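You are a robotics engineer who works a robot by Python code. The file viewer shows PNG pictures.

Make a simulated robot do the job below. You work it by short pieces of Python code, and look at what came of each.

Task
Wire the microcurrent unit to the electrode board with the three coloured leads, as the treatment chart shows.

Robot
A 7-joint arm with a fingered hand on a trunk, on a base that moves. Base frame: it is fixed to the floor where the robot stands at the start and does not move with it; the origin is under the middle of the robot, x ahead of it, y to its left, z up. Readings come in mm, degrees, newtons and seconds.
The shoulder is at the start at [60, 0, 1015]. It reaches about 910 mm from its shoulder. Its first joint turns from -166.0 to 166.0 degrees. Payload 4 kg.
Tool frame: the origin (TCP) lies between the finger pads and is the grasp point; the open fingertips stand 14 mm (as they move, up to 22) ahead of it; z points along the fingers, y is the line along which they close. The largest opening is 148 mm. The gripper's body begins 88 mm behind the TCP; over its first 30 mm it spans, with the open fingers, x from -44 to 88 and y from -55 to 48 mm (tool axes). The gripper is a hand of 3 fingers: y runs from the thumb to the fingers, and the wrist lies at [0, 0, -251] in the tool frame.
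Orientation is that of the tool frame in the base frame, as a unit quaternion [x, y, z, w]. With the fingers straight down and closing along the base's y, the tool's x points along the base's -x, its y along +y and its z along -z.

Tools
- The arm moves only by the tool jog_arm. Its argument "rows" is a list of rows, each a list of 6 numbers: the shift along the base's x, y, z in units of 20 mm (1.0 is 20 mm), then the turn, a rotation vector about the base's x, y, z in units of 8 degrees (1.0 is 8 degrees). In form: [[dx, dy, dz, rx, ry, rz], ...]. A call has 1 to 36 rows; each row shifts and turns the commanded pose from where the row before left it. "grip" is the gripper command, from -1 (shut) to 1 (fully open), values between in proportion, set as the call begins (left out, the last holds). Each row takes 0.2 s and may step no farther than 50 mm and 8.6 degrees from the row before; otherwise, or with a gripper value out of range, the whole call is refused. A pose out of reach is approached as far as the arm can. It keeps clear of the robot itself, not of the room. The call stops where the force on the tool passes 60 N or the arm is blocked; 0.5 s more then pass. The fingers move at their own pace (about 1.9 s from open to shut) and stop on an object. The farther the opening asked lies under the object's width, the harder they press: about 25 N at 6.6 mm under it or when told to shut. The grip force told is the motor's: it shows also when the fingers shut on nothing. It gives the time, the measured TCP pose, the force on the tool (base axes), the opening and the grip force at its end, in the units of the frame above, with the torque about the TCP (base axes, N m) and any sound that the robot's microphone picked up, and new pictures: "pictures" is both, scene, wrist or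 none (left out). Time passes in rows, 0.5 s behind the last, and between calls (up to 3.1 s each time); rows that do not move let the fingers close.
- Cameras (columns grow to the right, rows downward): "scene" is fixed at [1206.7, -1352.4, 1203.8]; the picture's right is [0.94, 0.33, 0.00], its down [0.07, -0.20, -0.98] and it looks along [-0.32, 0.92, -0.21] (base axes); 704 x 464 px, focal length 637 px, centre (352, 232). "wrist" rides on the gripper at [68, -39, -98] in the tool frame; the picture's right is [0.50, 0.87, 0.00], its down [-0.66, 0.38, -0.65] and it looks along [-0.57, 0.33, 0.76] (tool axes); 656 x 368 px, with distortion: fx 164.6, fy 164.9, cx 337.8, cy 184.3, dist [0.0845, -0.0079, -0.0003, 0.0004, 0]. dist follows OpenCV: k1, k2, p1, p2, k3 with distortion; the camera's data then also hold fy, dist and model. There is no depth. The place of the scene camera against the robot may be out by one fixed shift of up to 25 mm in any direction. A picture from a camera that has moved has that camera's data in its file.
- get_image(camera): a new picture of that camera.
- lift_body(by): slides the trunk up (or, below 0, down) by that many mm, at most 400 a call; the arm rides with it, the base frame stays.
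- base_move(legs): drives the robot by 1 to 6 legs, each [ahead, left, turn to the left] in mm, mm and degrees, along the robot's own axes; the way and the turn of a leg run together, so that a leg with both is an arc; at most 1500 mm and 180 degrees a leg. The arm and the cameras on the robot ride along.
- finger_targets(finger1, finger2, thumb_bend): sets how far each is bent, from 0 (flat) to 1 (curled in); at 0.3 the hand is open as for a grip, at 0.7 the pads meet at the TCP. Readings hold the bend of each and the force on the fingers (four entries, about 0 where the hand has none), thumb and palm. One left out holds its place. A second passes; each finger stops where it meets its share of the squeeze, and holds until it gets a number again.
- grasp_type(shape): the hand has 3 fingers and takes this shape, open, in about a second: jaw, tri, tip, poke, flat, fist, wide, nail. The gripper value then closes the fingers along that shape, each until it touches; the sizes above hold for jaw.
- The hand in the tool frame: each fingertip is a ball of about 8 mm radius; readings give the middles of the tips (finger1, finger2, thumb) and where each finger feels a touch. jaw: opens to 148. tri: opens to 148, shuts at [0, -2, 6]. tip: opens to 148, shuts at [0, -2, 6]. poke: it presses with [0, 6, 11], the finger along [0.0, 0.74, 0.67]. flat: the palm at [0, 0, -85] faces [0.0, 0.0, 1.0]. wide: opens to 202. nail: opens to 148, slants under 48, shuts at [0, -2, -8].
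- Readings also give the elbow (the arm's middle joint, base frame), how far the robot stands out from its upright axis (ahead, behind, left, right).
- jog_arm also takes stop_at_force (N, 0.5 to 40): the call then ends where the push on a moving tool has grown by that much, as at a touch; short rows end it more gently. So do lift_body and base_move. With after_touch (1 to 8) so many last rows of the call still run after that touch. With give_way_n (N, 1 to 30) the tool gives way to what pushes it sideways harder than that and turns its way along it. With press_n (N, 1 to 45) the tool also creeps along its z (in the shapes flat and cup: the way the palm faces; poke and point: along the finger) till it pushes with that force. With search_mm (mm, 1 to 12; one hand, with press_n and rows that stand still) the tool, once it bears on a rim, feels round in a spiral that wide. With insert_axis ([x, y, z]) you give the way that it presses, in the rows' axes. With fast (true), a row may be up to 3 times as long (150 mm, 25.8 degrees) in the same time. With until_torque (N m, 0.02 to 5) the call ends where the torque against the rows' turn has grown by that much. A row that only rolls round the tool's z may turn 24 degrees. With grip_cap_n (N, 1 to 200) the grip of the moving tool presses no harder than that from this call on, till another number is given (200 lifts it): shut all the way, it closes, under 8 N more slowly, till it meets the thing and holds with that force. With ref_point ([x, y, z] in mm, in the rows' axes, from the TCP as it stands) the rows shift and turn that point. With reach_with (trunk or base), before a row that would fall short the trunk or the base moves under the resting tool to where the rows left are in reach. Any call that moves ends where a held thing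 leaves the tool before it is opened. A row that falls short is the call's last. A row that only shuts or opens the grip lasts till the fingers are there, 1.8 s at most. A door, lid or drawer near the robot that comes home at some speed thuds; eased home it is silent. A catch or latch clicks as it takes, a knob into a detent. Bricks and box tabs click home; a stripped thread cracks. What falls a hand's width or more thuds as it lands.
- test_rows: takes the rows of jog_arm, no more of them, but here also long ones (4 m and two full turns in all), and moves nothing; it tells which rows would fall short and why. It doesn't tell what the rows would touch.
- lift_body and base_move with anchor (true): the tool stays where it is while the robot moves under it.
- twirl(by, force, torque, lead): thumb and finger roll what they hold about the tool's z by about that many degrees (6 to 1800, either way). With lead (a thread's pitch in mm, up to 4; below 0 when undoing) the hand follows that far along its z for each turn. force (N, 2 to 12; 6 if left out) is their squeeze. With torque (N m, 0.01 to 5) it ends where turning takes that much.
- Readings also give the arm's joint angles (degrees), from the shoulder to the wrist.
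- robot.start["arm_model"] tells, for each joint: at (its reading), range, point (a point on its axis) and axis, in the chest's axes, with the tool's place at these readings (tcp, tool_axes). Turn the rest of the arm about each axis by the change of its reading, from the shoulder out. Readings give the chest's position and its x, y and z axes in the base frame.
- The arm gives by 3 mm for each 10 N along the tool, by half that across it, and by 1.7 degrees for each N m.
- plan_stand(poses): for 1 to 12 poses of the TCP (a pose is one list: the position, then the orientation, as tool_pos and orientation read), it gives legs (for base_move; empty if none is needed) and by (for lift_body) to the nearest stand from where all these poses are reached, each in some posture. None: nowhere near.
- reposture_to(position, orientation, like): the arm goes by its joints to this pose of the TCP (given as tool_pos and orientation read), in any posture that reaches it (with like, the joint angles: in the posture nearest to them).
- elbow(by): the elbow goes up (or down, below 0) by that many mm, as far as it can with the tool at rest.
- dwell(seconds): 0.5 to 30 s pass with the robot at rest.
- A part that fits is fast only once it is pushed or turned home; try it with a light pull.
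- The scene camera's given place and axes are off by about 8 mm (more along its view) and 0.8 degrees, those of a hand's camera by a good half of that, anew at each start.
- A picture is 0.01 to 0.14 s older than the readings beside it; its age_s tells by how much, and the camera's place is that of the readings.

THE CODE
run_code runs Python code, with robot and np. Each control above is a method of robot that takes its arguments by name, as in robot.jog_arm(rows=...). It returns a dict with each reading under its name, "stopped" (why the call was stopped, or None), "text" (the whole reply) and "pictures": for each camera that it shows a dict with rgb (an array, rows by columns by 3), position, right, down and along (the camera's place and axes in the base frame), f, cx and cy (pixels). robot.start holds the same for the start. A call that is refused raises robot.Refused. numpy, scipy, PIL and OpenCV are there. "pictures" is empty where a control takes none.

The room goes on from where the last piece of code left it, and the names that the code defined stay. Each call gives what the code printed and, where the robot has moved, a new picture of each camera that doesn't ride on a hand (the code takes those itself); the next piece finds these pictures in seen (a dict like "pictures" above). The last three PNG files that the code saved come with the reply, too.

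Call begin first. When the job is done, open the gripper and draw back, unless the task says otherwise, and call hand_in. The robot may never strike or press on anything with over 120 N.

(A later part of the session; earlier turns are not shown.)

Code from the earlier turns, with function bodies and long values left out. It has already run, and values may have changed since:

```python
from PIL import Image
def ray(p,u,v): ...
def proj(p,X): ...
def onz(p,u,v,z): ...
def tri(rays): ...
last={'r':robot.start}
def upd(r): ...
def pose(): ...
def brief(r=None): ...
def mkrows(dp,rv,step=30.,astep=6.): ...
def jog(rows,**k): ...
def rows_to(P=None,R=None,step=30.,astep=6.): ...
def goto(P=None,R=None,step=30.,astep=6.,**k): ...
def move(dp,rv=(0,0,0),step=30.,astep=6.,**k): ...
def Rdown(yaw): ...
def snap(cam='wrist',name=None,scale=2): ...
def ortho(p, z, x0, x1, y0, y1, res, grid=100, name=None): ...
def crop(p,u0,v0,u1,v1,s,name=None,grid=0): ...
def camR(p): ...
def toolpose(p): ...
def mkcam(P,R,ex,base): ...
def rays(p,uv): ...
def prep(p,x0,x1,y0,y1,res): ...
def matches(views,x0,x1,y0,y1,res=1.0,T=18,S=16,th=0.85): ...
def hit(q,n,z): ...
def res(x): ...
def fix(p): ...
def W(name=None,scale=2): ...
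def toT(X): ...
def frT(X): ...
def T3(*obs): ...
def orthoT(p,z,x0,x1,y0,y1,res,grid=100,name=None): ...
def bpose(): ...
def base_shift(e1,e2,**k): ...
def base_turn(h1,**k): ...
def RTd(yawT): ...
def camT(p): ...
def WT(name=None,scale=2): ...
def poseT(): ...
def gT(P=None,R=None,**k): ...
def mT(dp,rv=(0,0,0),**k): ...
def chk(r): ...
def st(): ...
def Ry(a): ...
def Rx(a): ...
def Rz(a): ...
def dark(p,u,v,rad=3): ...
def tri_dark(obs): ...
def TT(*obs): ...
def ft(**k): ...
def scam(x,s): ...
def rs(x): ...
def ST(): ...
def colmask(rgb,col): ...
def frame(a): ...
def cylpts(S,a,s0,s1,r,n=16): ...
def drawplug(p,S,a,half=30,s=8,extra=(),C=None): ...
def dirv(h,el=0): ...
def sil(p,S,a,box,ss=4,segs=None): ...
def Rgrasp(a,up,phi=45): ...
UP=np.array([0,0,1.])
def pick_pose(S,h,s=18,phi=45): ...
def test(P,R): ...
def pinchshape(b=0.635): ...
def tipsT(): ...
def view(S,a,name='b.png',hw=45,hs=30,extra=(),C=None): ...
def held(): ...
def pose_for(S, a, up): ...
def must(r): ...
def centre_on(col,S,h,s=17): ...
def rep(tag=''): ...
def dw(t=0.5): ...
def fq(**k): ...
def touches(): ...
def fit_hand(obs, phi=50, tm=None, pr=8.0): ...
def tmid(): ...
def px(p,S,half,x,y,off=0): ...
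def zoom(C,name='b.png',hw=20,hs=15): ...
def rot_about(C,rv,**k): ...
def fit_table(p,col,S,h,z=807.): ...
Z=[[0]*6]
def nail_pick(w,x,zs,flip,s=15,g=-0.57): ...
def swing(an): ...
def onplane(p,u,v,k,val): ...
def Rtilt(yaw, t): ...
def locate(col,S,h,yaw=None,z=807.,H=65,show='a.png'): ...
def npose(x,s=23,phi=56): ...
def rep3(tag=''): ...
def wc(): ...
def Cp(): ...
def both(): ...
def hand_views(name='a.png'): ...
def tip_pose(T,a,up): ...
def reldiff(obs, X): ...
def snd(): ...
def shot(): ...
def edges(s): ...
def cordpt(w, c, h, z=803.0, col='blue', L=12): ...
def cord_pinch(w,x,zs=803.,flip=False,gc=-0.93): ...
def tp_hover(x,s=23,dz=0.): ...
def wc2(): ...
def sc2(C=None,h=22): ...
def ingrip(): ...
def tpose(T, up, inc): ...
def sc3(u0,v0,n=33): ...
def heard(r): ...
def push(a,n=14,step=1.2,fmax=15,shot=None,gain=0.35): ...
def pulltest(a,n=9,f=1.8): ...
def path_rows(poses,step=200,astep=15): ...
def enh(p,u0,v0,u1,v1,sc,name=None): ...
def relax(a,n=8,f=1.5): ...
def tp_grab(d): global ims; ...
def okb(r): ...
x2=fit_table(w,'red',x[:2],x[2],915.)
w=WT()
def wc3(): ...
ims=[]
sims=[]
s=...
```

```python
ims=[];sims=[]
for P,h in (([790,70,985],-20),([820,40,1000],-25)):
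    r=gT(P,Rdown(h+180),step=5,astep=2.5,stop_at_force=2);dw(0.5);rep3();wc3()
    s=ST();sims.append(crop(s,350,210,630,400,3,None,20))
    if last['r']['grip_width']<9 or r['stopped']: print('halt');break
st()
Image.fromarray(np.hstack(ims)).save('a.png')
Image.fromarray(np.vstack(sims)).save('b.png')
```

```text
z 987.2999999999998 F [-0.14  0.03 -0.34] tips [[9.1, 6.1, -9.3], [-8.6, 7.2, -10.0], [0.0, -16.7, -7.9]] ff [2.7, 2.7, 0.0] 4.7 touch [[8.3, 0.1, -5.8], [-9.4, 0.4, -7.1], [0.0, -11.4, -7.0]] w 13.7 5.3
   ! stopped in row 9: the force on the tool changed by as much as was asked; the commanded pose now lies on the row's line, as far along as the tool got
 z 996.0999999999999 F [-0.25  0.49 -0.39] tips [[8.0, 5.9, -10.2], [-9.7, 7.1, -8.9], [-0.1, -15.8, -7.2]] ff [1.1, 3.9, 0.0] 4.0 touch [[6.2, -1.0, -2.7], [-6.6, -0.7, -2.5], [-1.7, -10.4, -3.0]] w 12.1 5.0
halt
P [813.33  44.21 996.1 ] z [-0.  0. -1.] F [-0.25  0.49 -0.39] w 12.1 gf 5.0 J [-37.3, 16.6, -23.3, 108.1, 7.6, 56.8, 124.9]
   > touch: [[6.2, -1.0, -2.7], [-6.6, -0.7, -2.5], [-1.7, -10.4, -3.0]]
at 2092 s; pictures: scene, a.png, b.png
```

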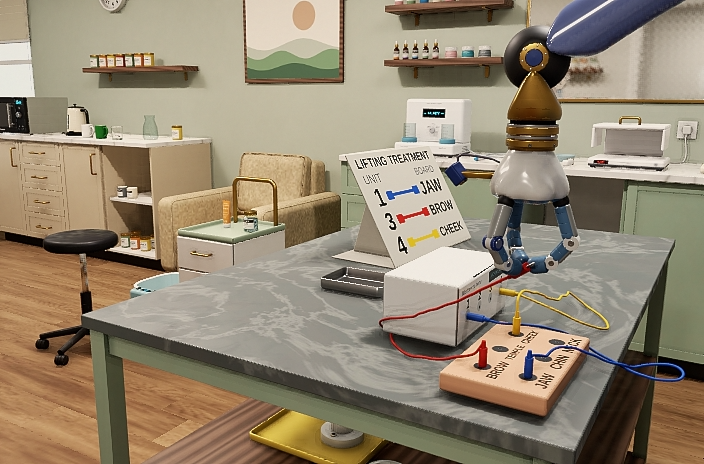

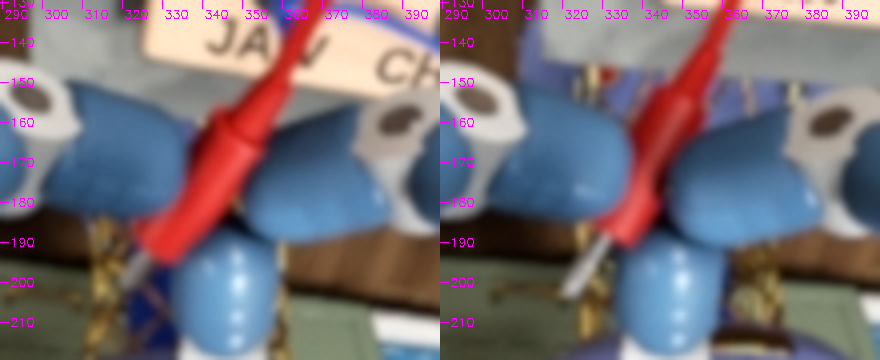

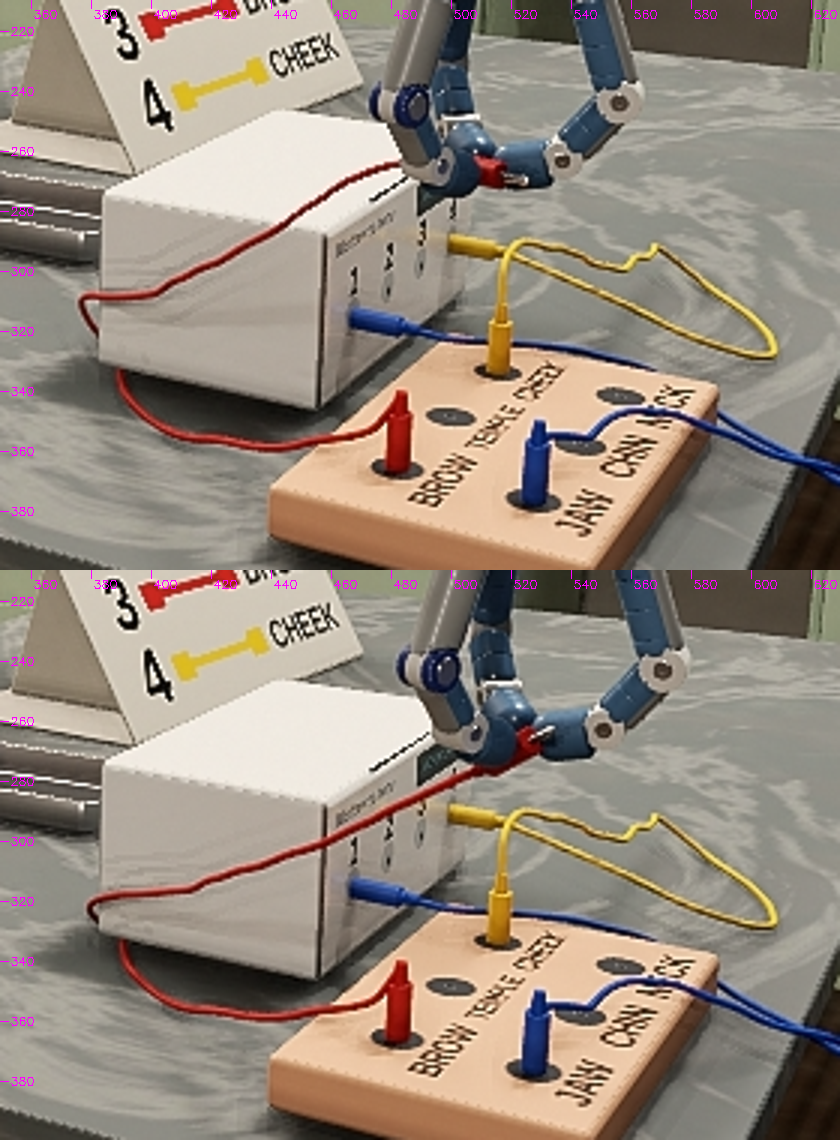

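```python
ims=[];sims=[]
for P,h in (([730,160,960],10),([635,290,930],55)):
    r=gT(P,Rdown(h+180),step=6,astep=2.5);dw(0.5);rep3();wc3()
    s=ST();sims.append(crop(s,330,210,610,400,3,None,20))
    if last['r']['grip_width']<6 or r['stopped']: print('halt');break
st()
Image.fromarray(np.hstack(ims)).save('a.png')
Image.fromarray(np.vstack(sims)).save('b.png')
```

```text
z 961.9999999999999 F [-0.03 -0.07 -0.28] tips [[8.3, 4.8, -11.4], [-7.2, 8.0, -9.6], [0.3, -14.4, -8.4]] ff [0.0, 4.4, 0.0] 4.4 touch [None, [-6.2, 0.9, -4.5], [-1.6, -9.7, -3.7]] w 11.8 4.7
 z 931.1999999999999 F [ 0.   -0.21  0.31] tips [[7.4, 4.4, -9.9], [-8.2, 7.0, -9.2], [0.0, -16.3, -7.6]] ff [1.1, 4.2, 0.0] 5.0 touch [[5.5, -1.8, -3.0], [-5.0, 0.2, -2.8], [-1.6, -10.2, -1.3]] w 11.2 5.0
P [635.52 288.18 931.2 ] z [ 0.01  0.   -1.  ] F [ 0.   -0.21  0.31] w 11.2 gf 5.0 J [7.4, 48.7, -8.0, 65.0, 6.3, 67.0, 19.9]
   > touch: [[5.5, -1.8, -3.0], [-5.0, 0.2, -2.8], [-1.6, -10.2, -1.3]]
at 2104 s; pictures: scene, a.png, b.png
```

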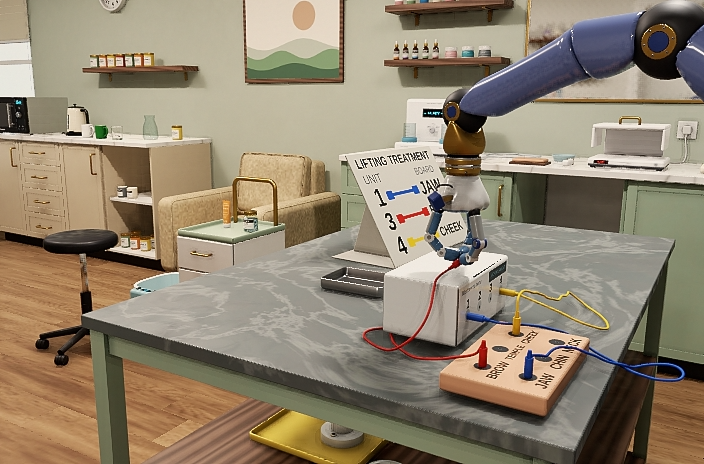

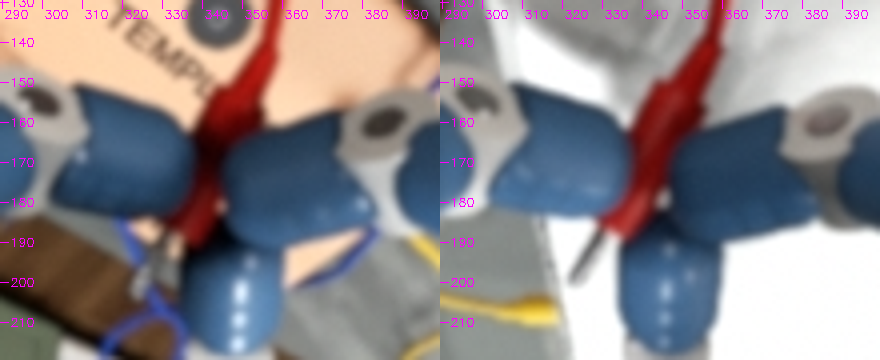

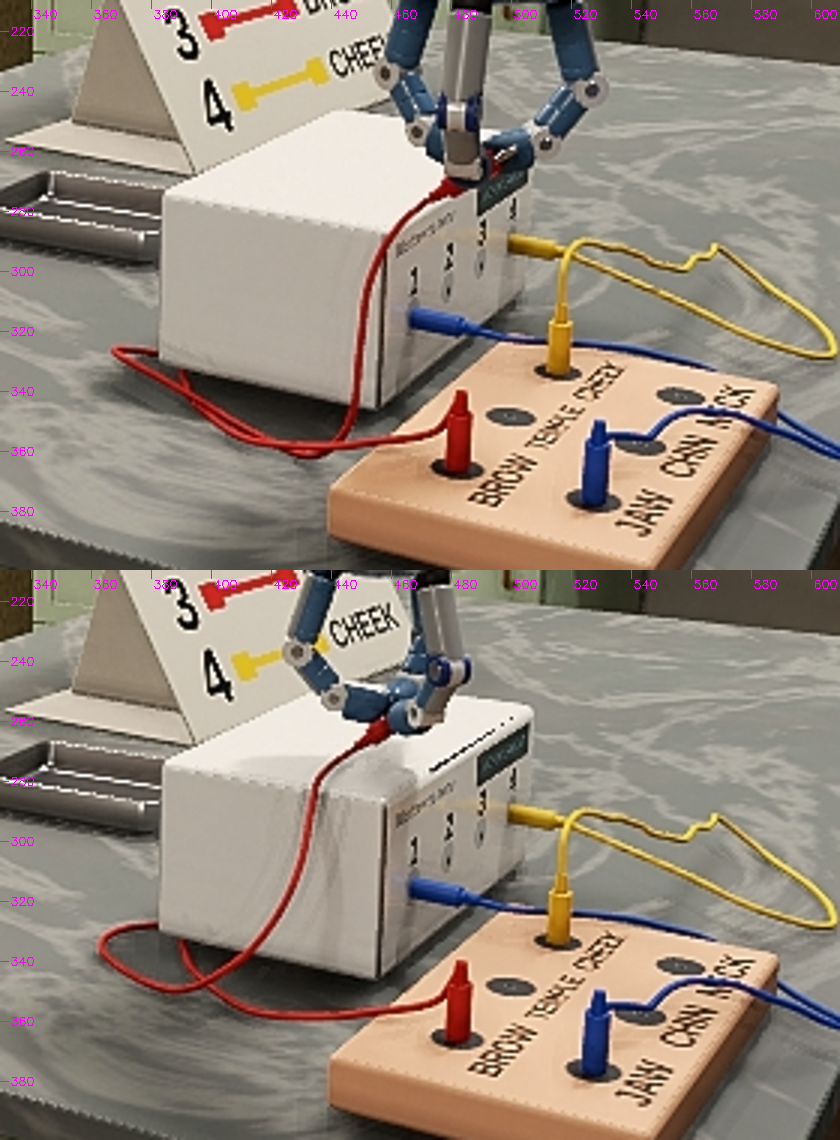

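```python
ims=[];sims=[]
must(gT([625,335,928],Rdown(80+180),step=5,astep=2.5));dw(0.5);rep3();wc3()
mT([0,0,-24],step=1,stop_at_force=1.5);dw(0.5);rep3('down');wc3()
for g in (-0.8,-0.68,-0.57):
    jog(Z*4,grip=g);dw(0.5);rep3(g)
wc3()
must(mT([0,0,8],step=2));must(mT([0,0,50],step=6));dw(1)
Image.fromarray(np.hstack(ims)).save('a.png')
s=ST();Image.fromarray(crop(s,340,230,540,390,6,None,10)).save('b.png')
```

```text
z 926.8999999999999 F [ 0.09 -0.3  -0.31] tips [[7.4, 4.4, -9.9], [-8.2, 7.0, -9.2], [0.0, -16.3, -7.6]] ff [0.7, 4.3, 0.1] 4.9 touch [[6.2, -1.4, -3.6], [-5.7, 1.2, -3.1], [-4.1, -11.4, -0.7]] w 11.0 4.4
   ! stopped in row 10: the force on the tool changed by as much as was asked; the commanded pose now lies on the row's line, as far along as the tool got
down z 919.3999999999999 F [ 0.01 -0.19  1.15] tips [[8.7, 5.5, -12.0], [-7.9, 6.2, -9.6], [0.0, -16.3, -7.6]] ff [2.9, 3.6, 0.0] 5.1 touch [[5.0, -2.3, -3.4], [-6.2, 0.8, -2.0], [-2.2, -11.2, -0.4]] w 11.5 5.0
-0.8 z 918.9999999999999 F [ 0.3   0.14 -0.12] tips [[13.5, 7.6, -8.5], [-13.7, 7.9, -8.2], [0.0, -16.3, -7.6]] ff [0.0, 0.1, 0.1] 0.2 touch None w 14.2 0.2
-0.68 z 918.9999999999999 F [0.15 0.22 0.08] tips [[17.5, 10.3, -8.1], [-17.5, 9.8, -7.8], [0.2, -18.5, -8.6]] ff [0.1, 0.0, 0.0] 0.0 touch None w 22.4 0.1
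-0.57 z 918.9999999999999 F [-0.09 -0.25 -0.39] tips [[20.5, 11.8, -7.7], [-20.7, 12.1, -7.6], [0.5, -23.7, -7.1]] ff [0.0, 0.0, 0.0] 0.0 touch None w 31.8 0.1
at 2120 s; pictures: scene, a.png, b.png
```

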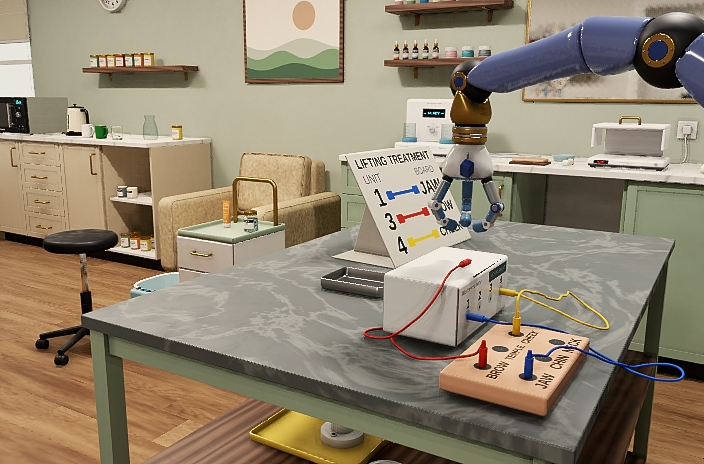

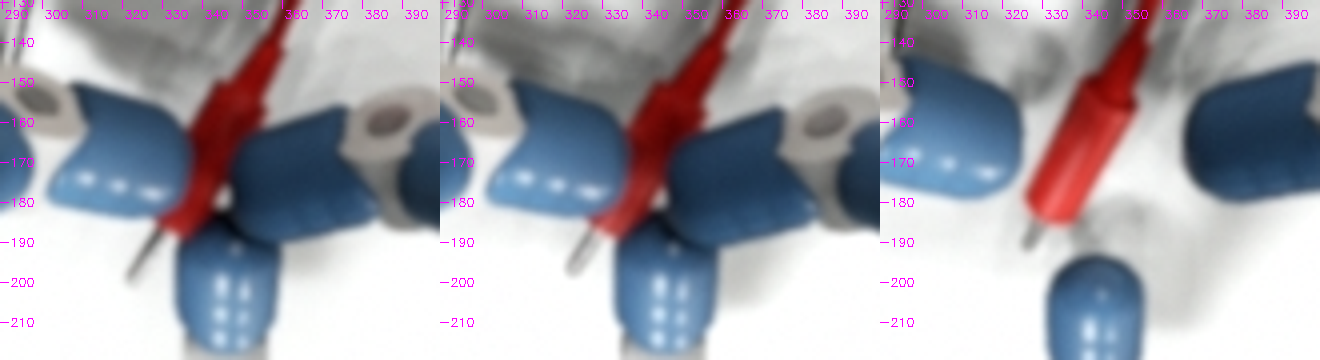

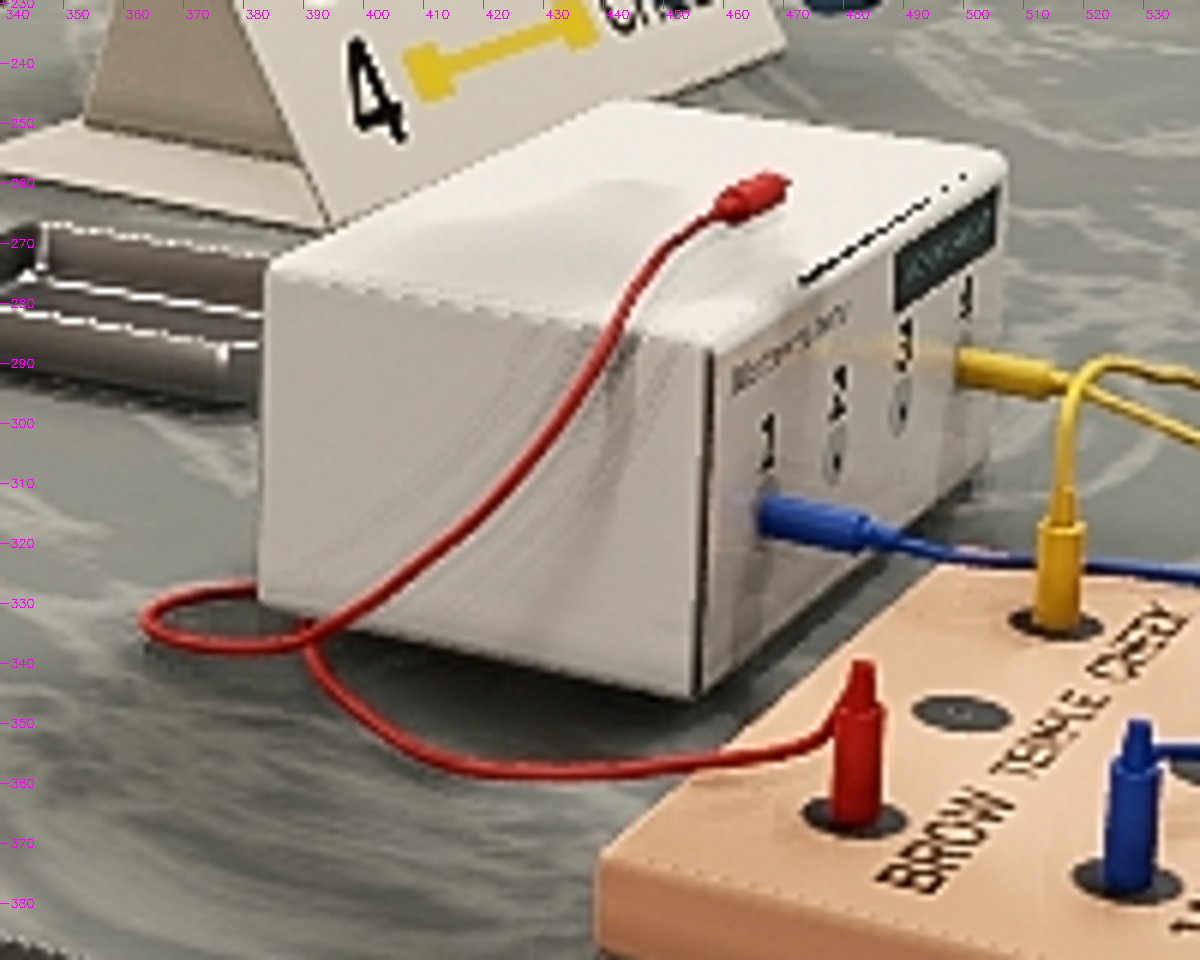

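```python
for uv in ((364,333),(372,328.5),(381,327.5),(377,337),(390,333),(392,342),(400,351),(412,357)): print(uv,onz(s,*uv,803.))
must(gT([660,200,1010],Rdown(230),step=15,astep=6))
Rl=Rgrasp(dirv(150),UP,55)
print(robot.test_rows(rows=path_rows([([640,90,980],Rgrasp(dirv(150),UP,90)),([560,110,900],Rl)]))['text'])
st()
```

```text
(364, 333) [502.74 193.63 803.  ]
(372, 328.5) [503.78 220.21 803.  ]
(381, 327.5) [514.9  233.11 803.  ]
(377, 337) [530.94 189.1  803.  ]
(390, 333) [541.01 217.66 803.  ]
(392, 342) [563.16 182.54 803.  ]
(400, 351) [591.96 155.05 803.  ]
(412, 357) [619.   143.35 803.  ]
would fall short: row 12, 13, 14, 15 (row 12: joint 7 at its end (1 is at the shoulder); short by 7.0 mm and 10.0 degrees; another posture of the arm reaches the last pose; with reach_with the robot looks for a place from which the rows are in reach)
fingertips at the last pose, as now bent (base frame): [[958.0, -432.0, 898.0], [930.0, -463.0, 898.0], [922.0, -427.0, 919.0]]
P [ 661.78  198.78 1010.7 ] z [-0.    0.01 -1.  ] F [-0.06 -0.22  0.2 ] w 31.8 gf 0.1 J [-2.0, 36.8, -8.4, 72.0, 5.0, 71.4, 33.3]
at 2122 s; pictures: scene
```

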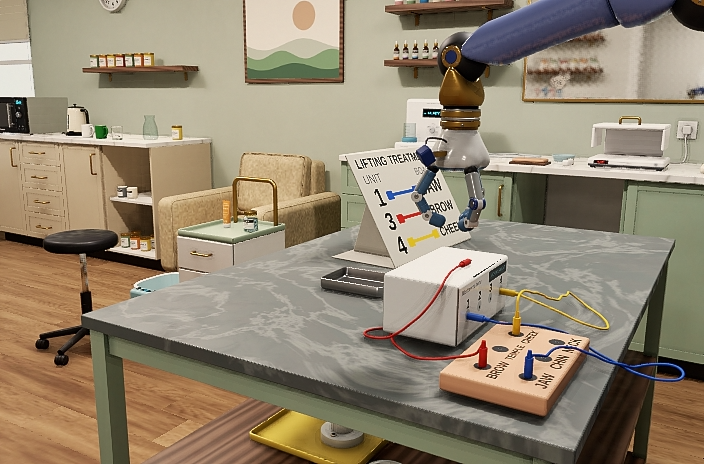

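```python
must(gT([810,170,1100],Rdown(180),step=20,astep=6));st()
okb(base_shift(1300,60));okb(base_turn(136))
for p in ((1290,-40),(1245,-150),(1165,-248),(1030,-370),(850,-420)): okb(base_shift(*p))
okb(base_turn(90));okb(base_shift(520,-410));st()
```

```text
P [ 808.6   169.88 1097.5 ] z [-0.   -0.01 -1.  ] F [0.22 0.87 0.4 ] w 31.8 gf 0.1 J [-14.9, 7.7, -17.0, 100.0, 3.0, 72.4, 87.2]
base (array([1301.18,   57.74]), np.float64(179.76078529160304)) None [554.0, 329.0, 317.0, 312.0]
base (array([1300.54,   57.4 ]), np.float64(136.19220317013912)) None [554.0, 316.0, 321.0, 327.0]
base (array([1290.38,  -39.12]), np.float64(136.15089007363025)) None [554.0, 324.0, 324.0, 315.0]
base (array([1244.32, -150.94]), np.float64(136.0762182295826)) None [554.0, 340.0, 319.0, 312.0]
base (array([1165.42, -247.25]), np.float64(135.9808823484612)) None [554.0, 333.0, 319.0, 295.0]
base (array([1026.21, -372.94]), np.float64(135.8902960332618)) None [554.0, 334.0, 319.0, 319.0]
base (array([ 854.58, -416.78]), np.float64(135.88234518560816)) None [554.0, 348.0, 317.0, 308.0]
base (array([ 852.91, -418.06]), np.float64(90.21137775255998)) None [554.0, 331.0, 328.0, 301.0]
base (array([ 518.72, -409.45]), np.float64(90.1001284974893)) None [554.0, 330.0, 319.0, 320.0]
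P [ 519.12   51.81 1096.9 ] z [-0.01  0.   -1.  ] F [-0.03  0.61 -0.5 ] w 31.8 gf 0.0 J [-14.9, 7.7, -17.0, 100.0, 3.0, 72.4, 87.1]
at 2142 s; pictures: scene
```

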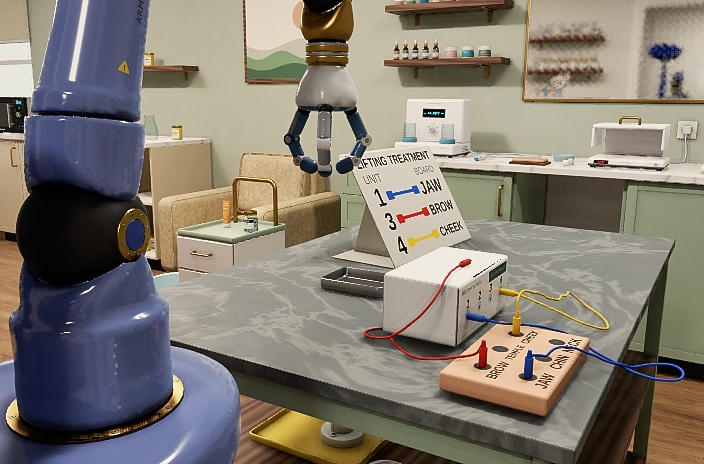

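```python
upd(robot.lift_body(by=-70))
r=upd(robot.grasp_type(shape='poke'));print(r['fingertips'],r['bend'])
must(gT([470,150,930],Rdown(130),step=15,astep=6));dw();st()
w=WT();Image.fromarray(w['rgb']).resize((1312,736)).save('w.png')
ortho(w,803,420,660,80,300,0.25,grid=20,name='a.png')
s=ST();Image.fromarray(crop(s,260,160,500,380,4,None,20)).save('b.png')
```

```text
[[14.5, 8.2, -28.5], [-15.7, 8.7, -29.7], [0.4, 2.6, 6.2]] [0.77, 0.78, 0.93]
P [469.44 149.92 928.3 ] z [ 0.  0. -1.] F [-0.25 -0.22 -0.21] w 0.0 gf 0.0 J [-11.4, 28.9, -8.0, 87.3, 4.2, 64.0, 53.0]
at 2148 s; pictures: scene, w.png, a.png, b.png
```

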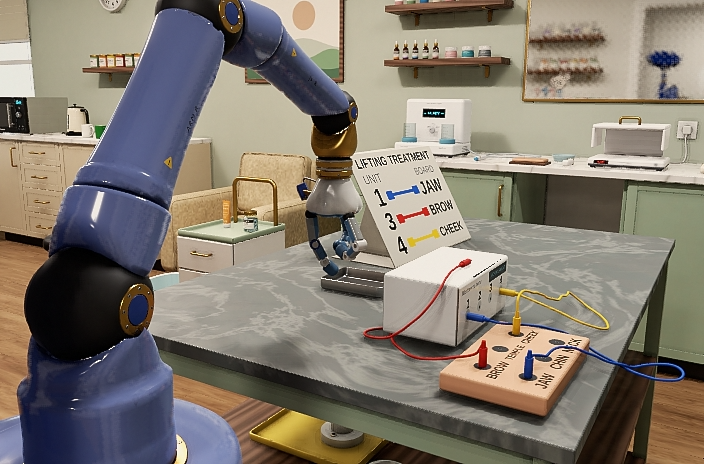

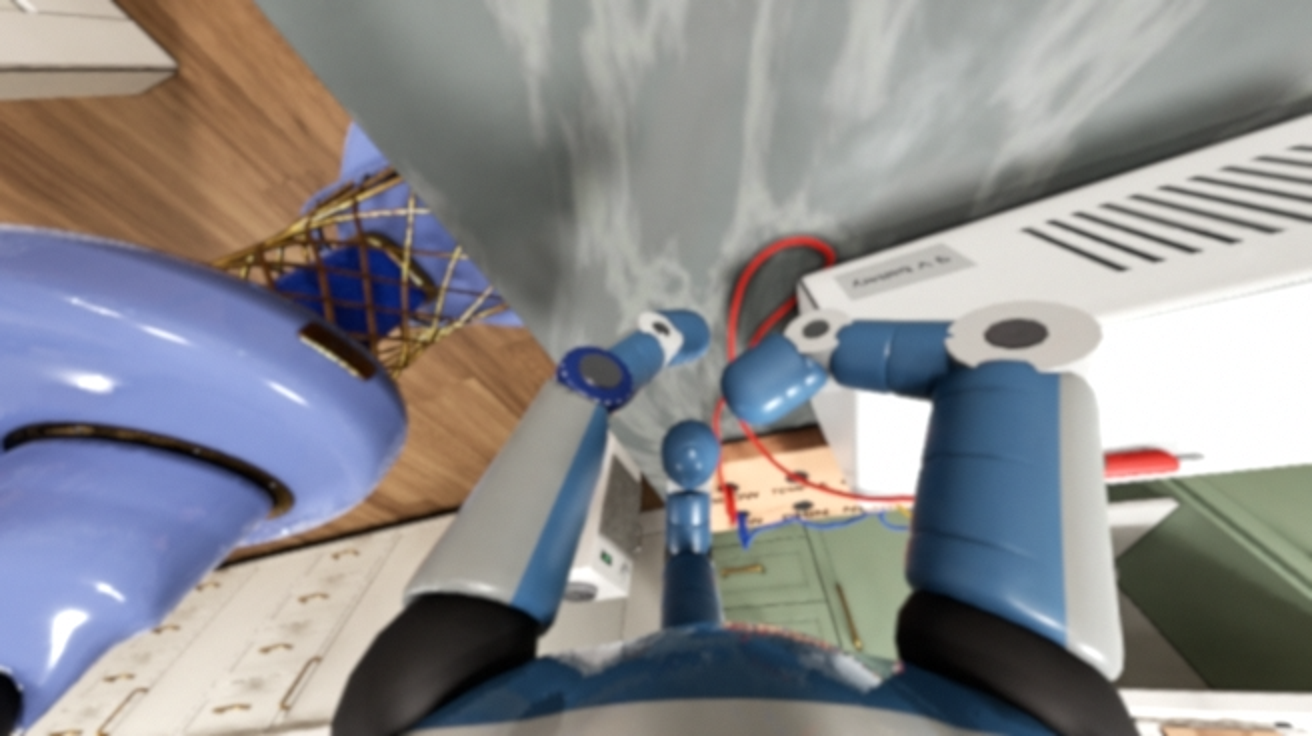

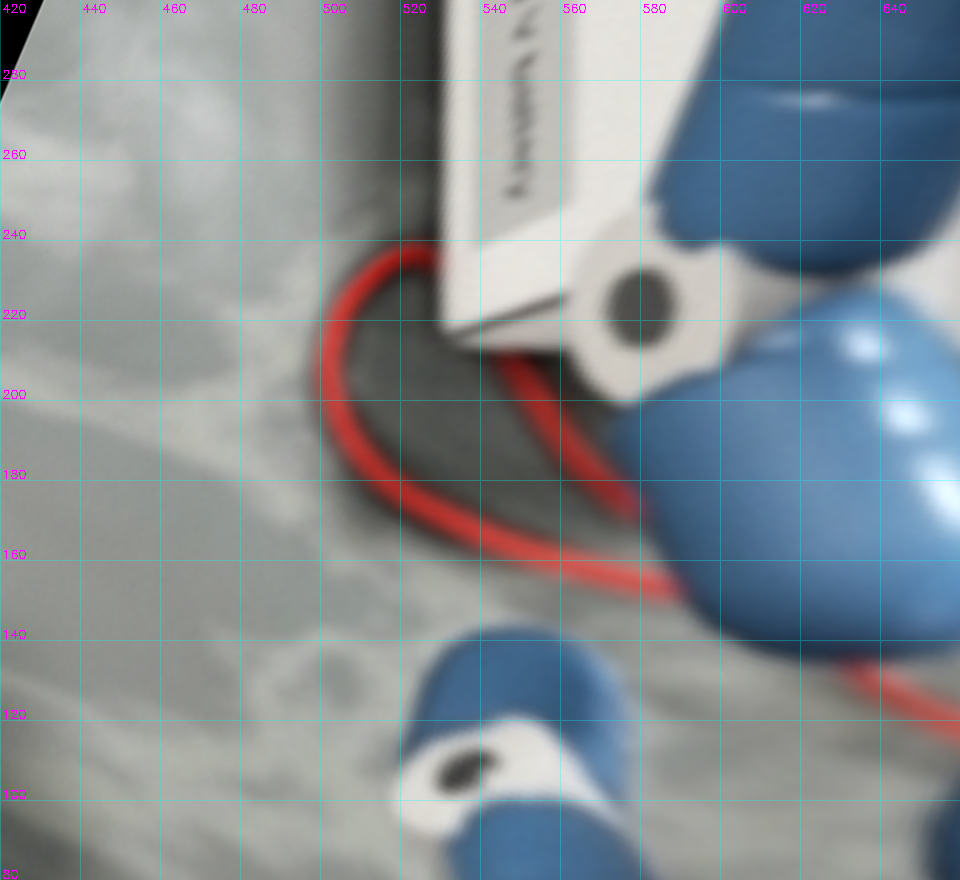

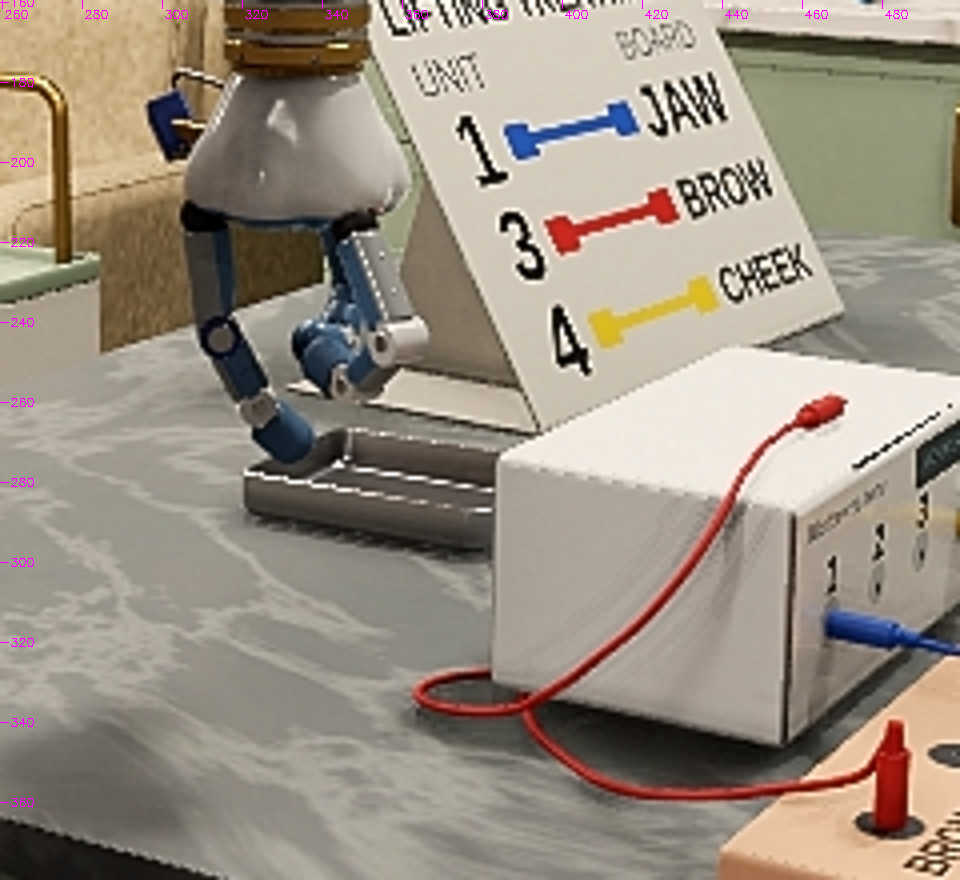

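```python
TP=np.array([0.4,2.6,6.2])
Rk=Rgrasp(dirv(48),UP,52)
Pk=np.array([515,196,845.])-Rk.apply(TP)
poses=[([450,120,960],Rdown(220)),([450,120,960],Rdown(318)),(Pk+[-20,-20,50],Rk),(Pk,Rk)]
print(robot.test_rows(rows=path_rows(poses+[(Pk+[0,0,-36],Rk),(Pk+[-30,-90,-36],Rk)]))['text'])
```

```text
every row is in reach
fingertips at the last pose, as now bent (base frame): [[846.0, -458.0, 836.0], [826.0, -431.0, 836.0], [862.0, -426.0, 812.0]]
at 2148 s; pictures: scene
```

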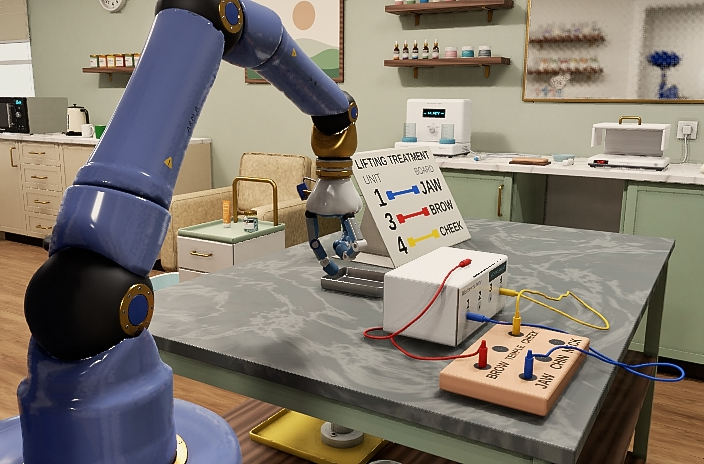

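```python
for P,R in poses[:3]: must(gT(P,R,step=12,astep=6))
r=gT(Pk,Rk,step=4,stop_at_force=2);dw();st()
w=WT();Image.fromarray(w['rgb']).resize((1312,736)).save('w.png')
ortho(w,805,420,660,80,300,0.25,grid=20,name='a.png')
s=ST();Image.fromarray(crop(s,300,220,480,380,5,None,20)).save('b.png')
```

```text
P [512.5  194.55 853.6 ] z [ 0.41  0.46 -0.79] F [-0.2   0.17  0.05] w 0.0 gf 0.0 J [-9.6, 32.3, 6.1, 108.6, -68.8, 36.9, -67.4]
at 2162 s; pictures: scene, w.png, a.png, b.png
```

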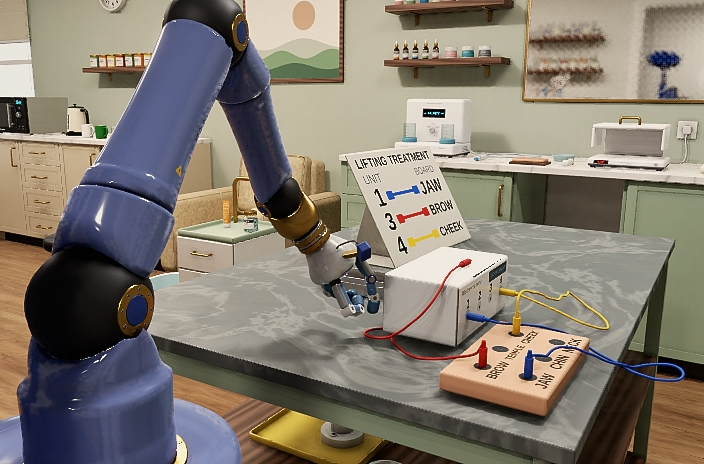

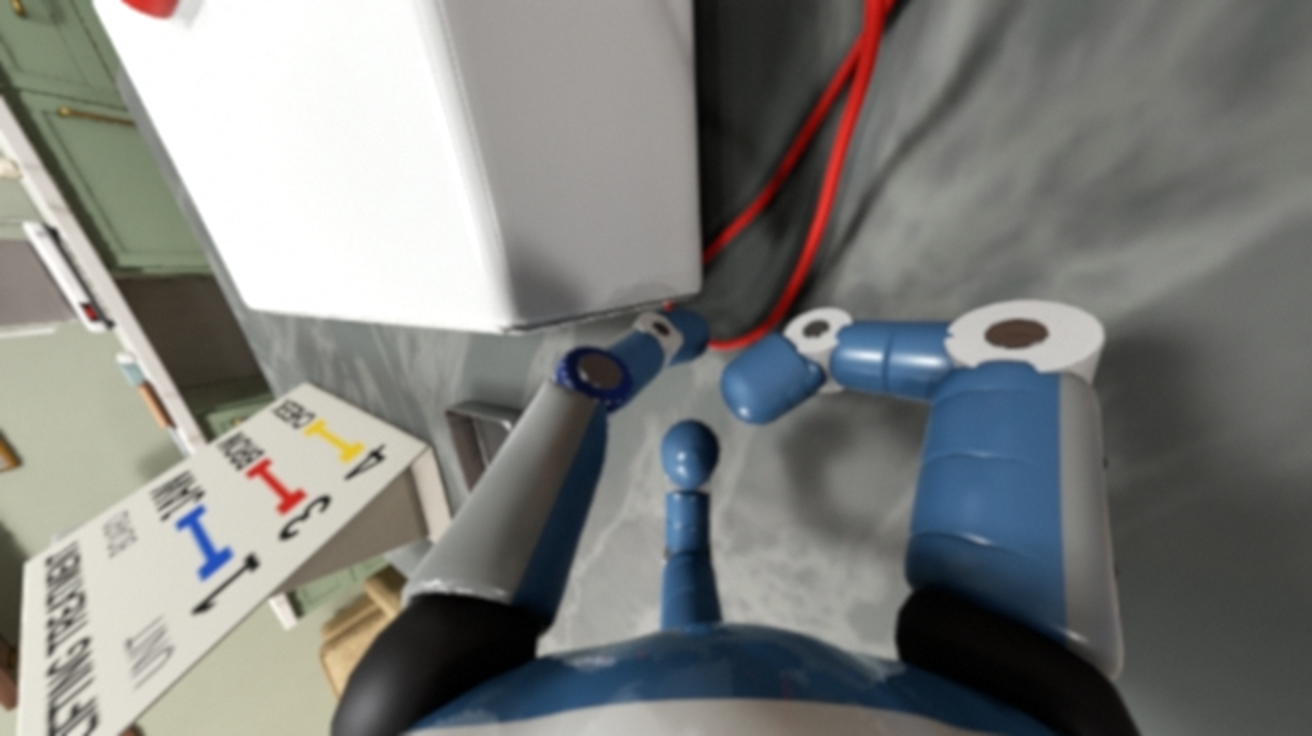

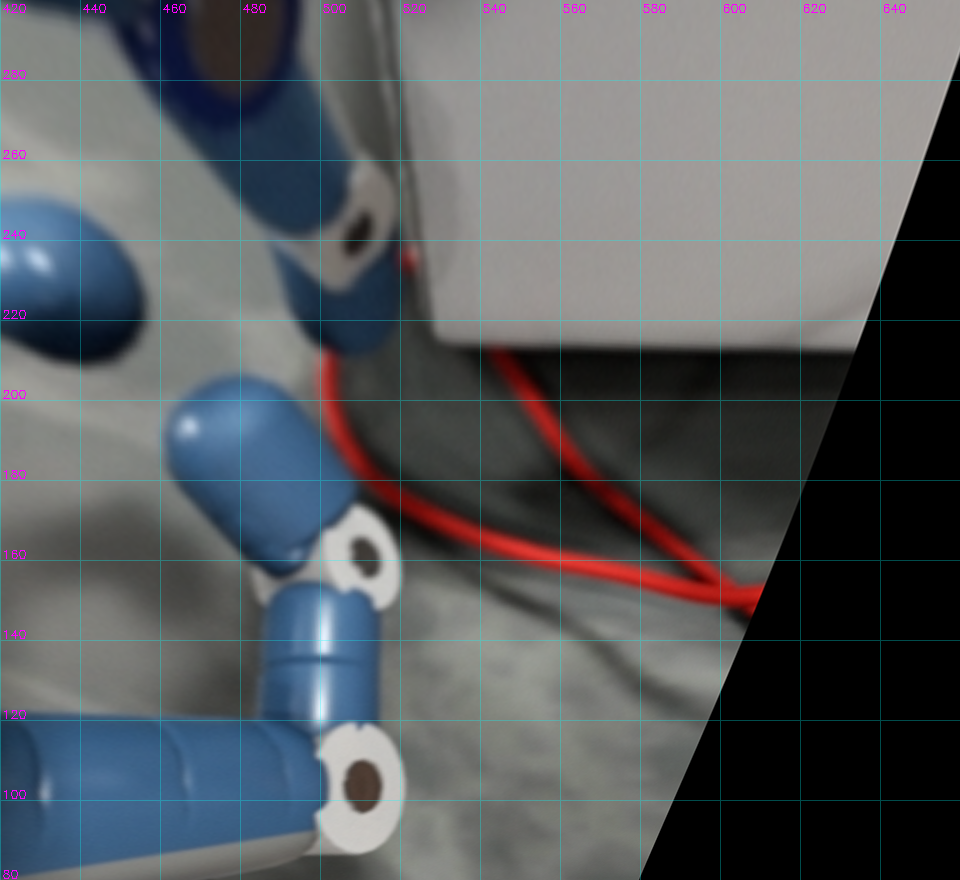

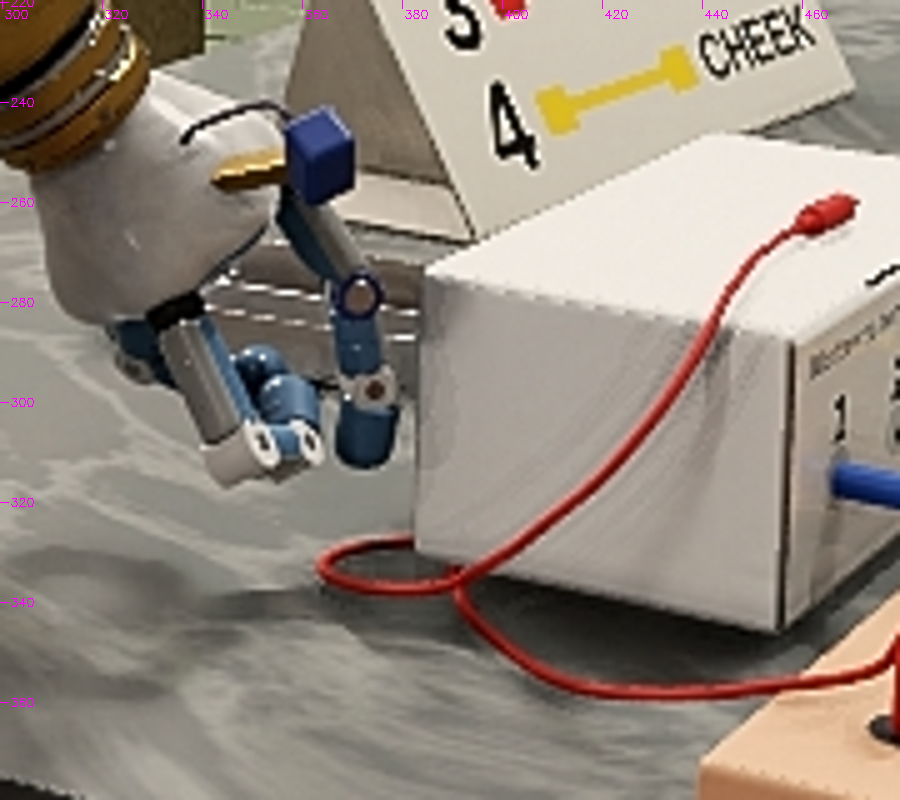

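```python
sims=[]
def sb():
    s=ST();sims.append(crop(s,300,240,500,380,3,None,20));return s
r=mT([0.5,0.5,-45],step=1.5,stop_at_force=1.8);rep3('touch');P,R=poseT();print('tip',P+R.apply(TP));sb()
mT([0,0,0.8],step=1)
r=mT(dirv(235)*25,step=2,stop_at_force=3);dw(0.5);rep3('d1');sb()
Image.fromarray(np.hstack(sims)).save('b.png')
w=WT();ortho(w,805,420,660,80,300,0.3,grid=20,name='a.png');
```

```text
! stopped in row 29: the force on the tool changed by as much as was asked; the commanded pose now lies on the row's line, as far along as the tool got
touch z 812.7999999999998 F [-0.74 -0.36  1.7 ] tips [[15.4, 10.3, -32.5], [-17.2, 9.4, -33.5], [-0.7, -0.5, 5.5]] ff [0.0, 0.1, 0.0] 1.6 touch [None, None, [-1.1, 1.1, 14.9]] w 0.0 0.0
tip [513.67 196.15 806.32]
d1 z 813.1999999999999 F [-0.13 -0.26  0.24] tips [[15.4, 10.3, -32.5], [-17.2, 9.4, -33.5], [0.3, 0.1, 5.8]] ff [0.0, 0.1, 0.0] 0.0 touch None w 0.0 0.1
at 2173 s; pictures: scene, b.png, a.png
```

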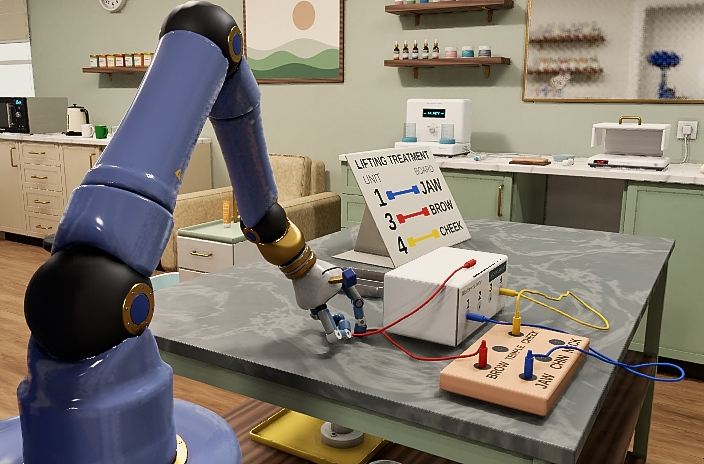

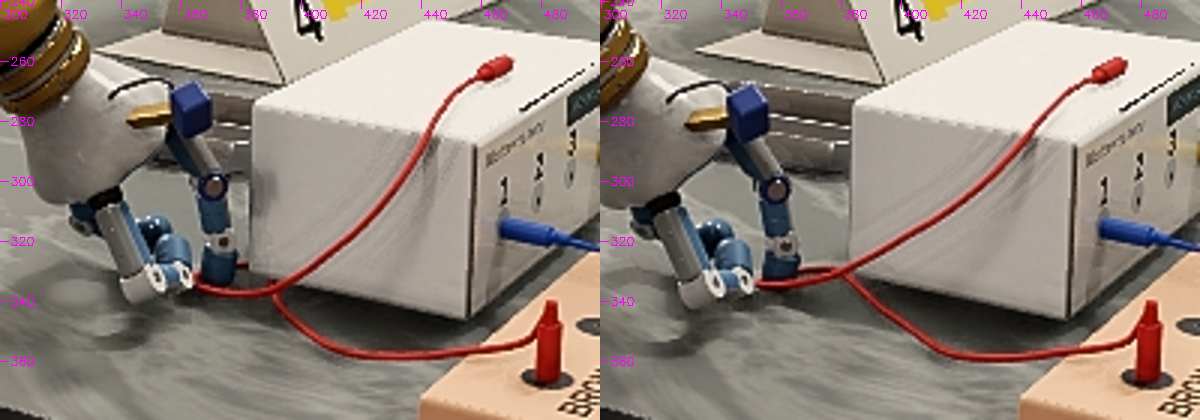

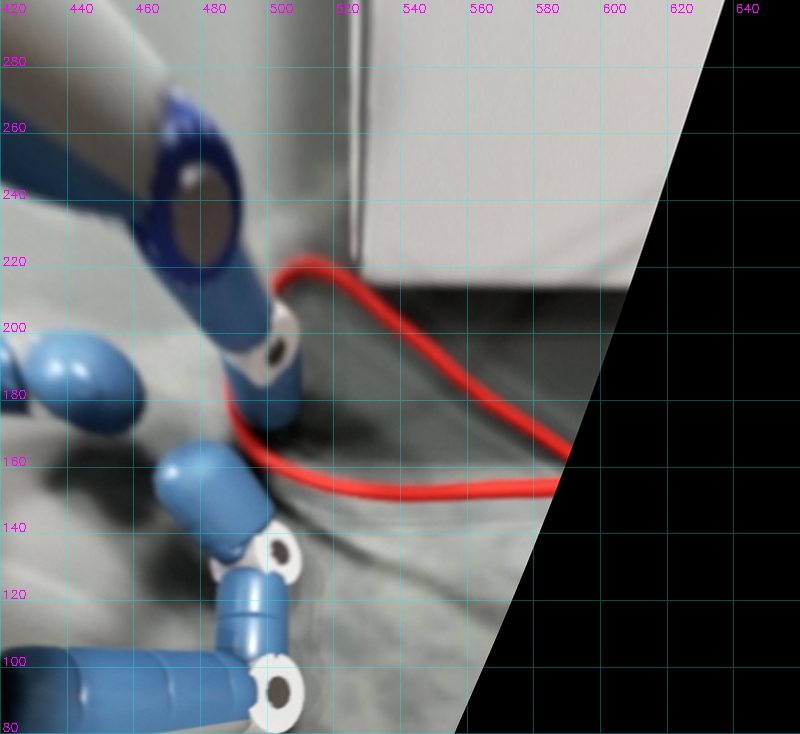

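```python
sims=[]
for k in range(2):
    r=mT(dirv(275)*28,step=2,stop_at_force=3);dw(0.5);rep3('d');sb()
w=WT();ortho(w,805,420,660,40,300,0.3,grid=20,name='a.png');
r=mT([4,6,0],step=2);r=mT([0,0,50],step=3,stop_at_force=2);dw(1);rep3('up')
Image.fromarray(np.hstack(sims)).save('b.png')
s=ST();Image.fromarray(crop(s,300,230,540,400,5,None,10)).save('c.png')
```

```text
d z 813.1999999999999 F [-0.03  0.29  0.28] tips [[15.4, 10.3, -32.5], [-17.2, 9.4, -33.5], [0.3, 0.1, 5.8]] ff [0.1, 0.0, 0.0] 0.0 touch None w 0.0 0.1
d z 812.6999999999999 F [ 0.09  0.38 -0.38] tips [[15.4, 10.3, -32.5], [-17.2, 9.4, -33.5], [0.3, 0.1, 5.8]] ff [0.0, 0.0, 0.0] 0.1 touch None w 0.0 0.0
up z 863.7999999999998 F [-0.03 -0.02  0.18] tips [[15.4, 10.3, -32.5], [-17.2, 9.4, -33.5], [0.3, 0.1, 5.8]] ff [0.1, 0.0, 0.0] 0.0 touch None w 0.0 0.0
at 2191 s; pictures: scene, a.png, b.png, c.png
```

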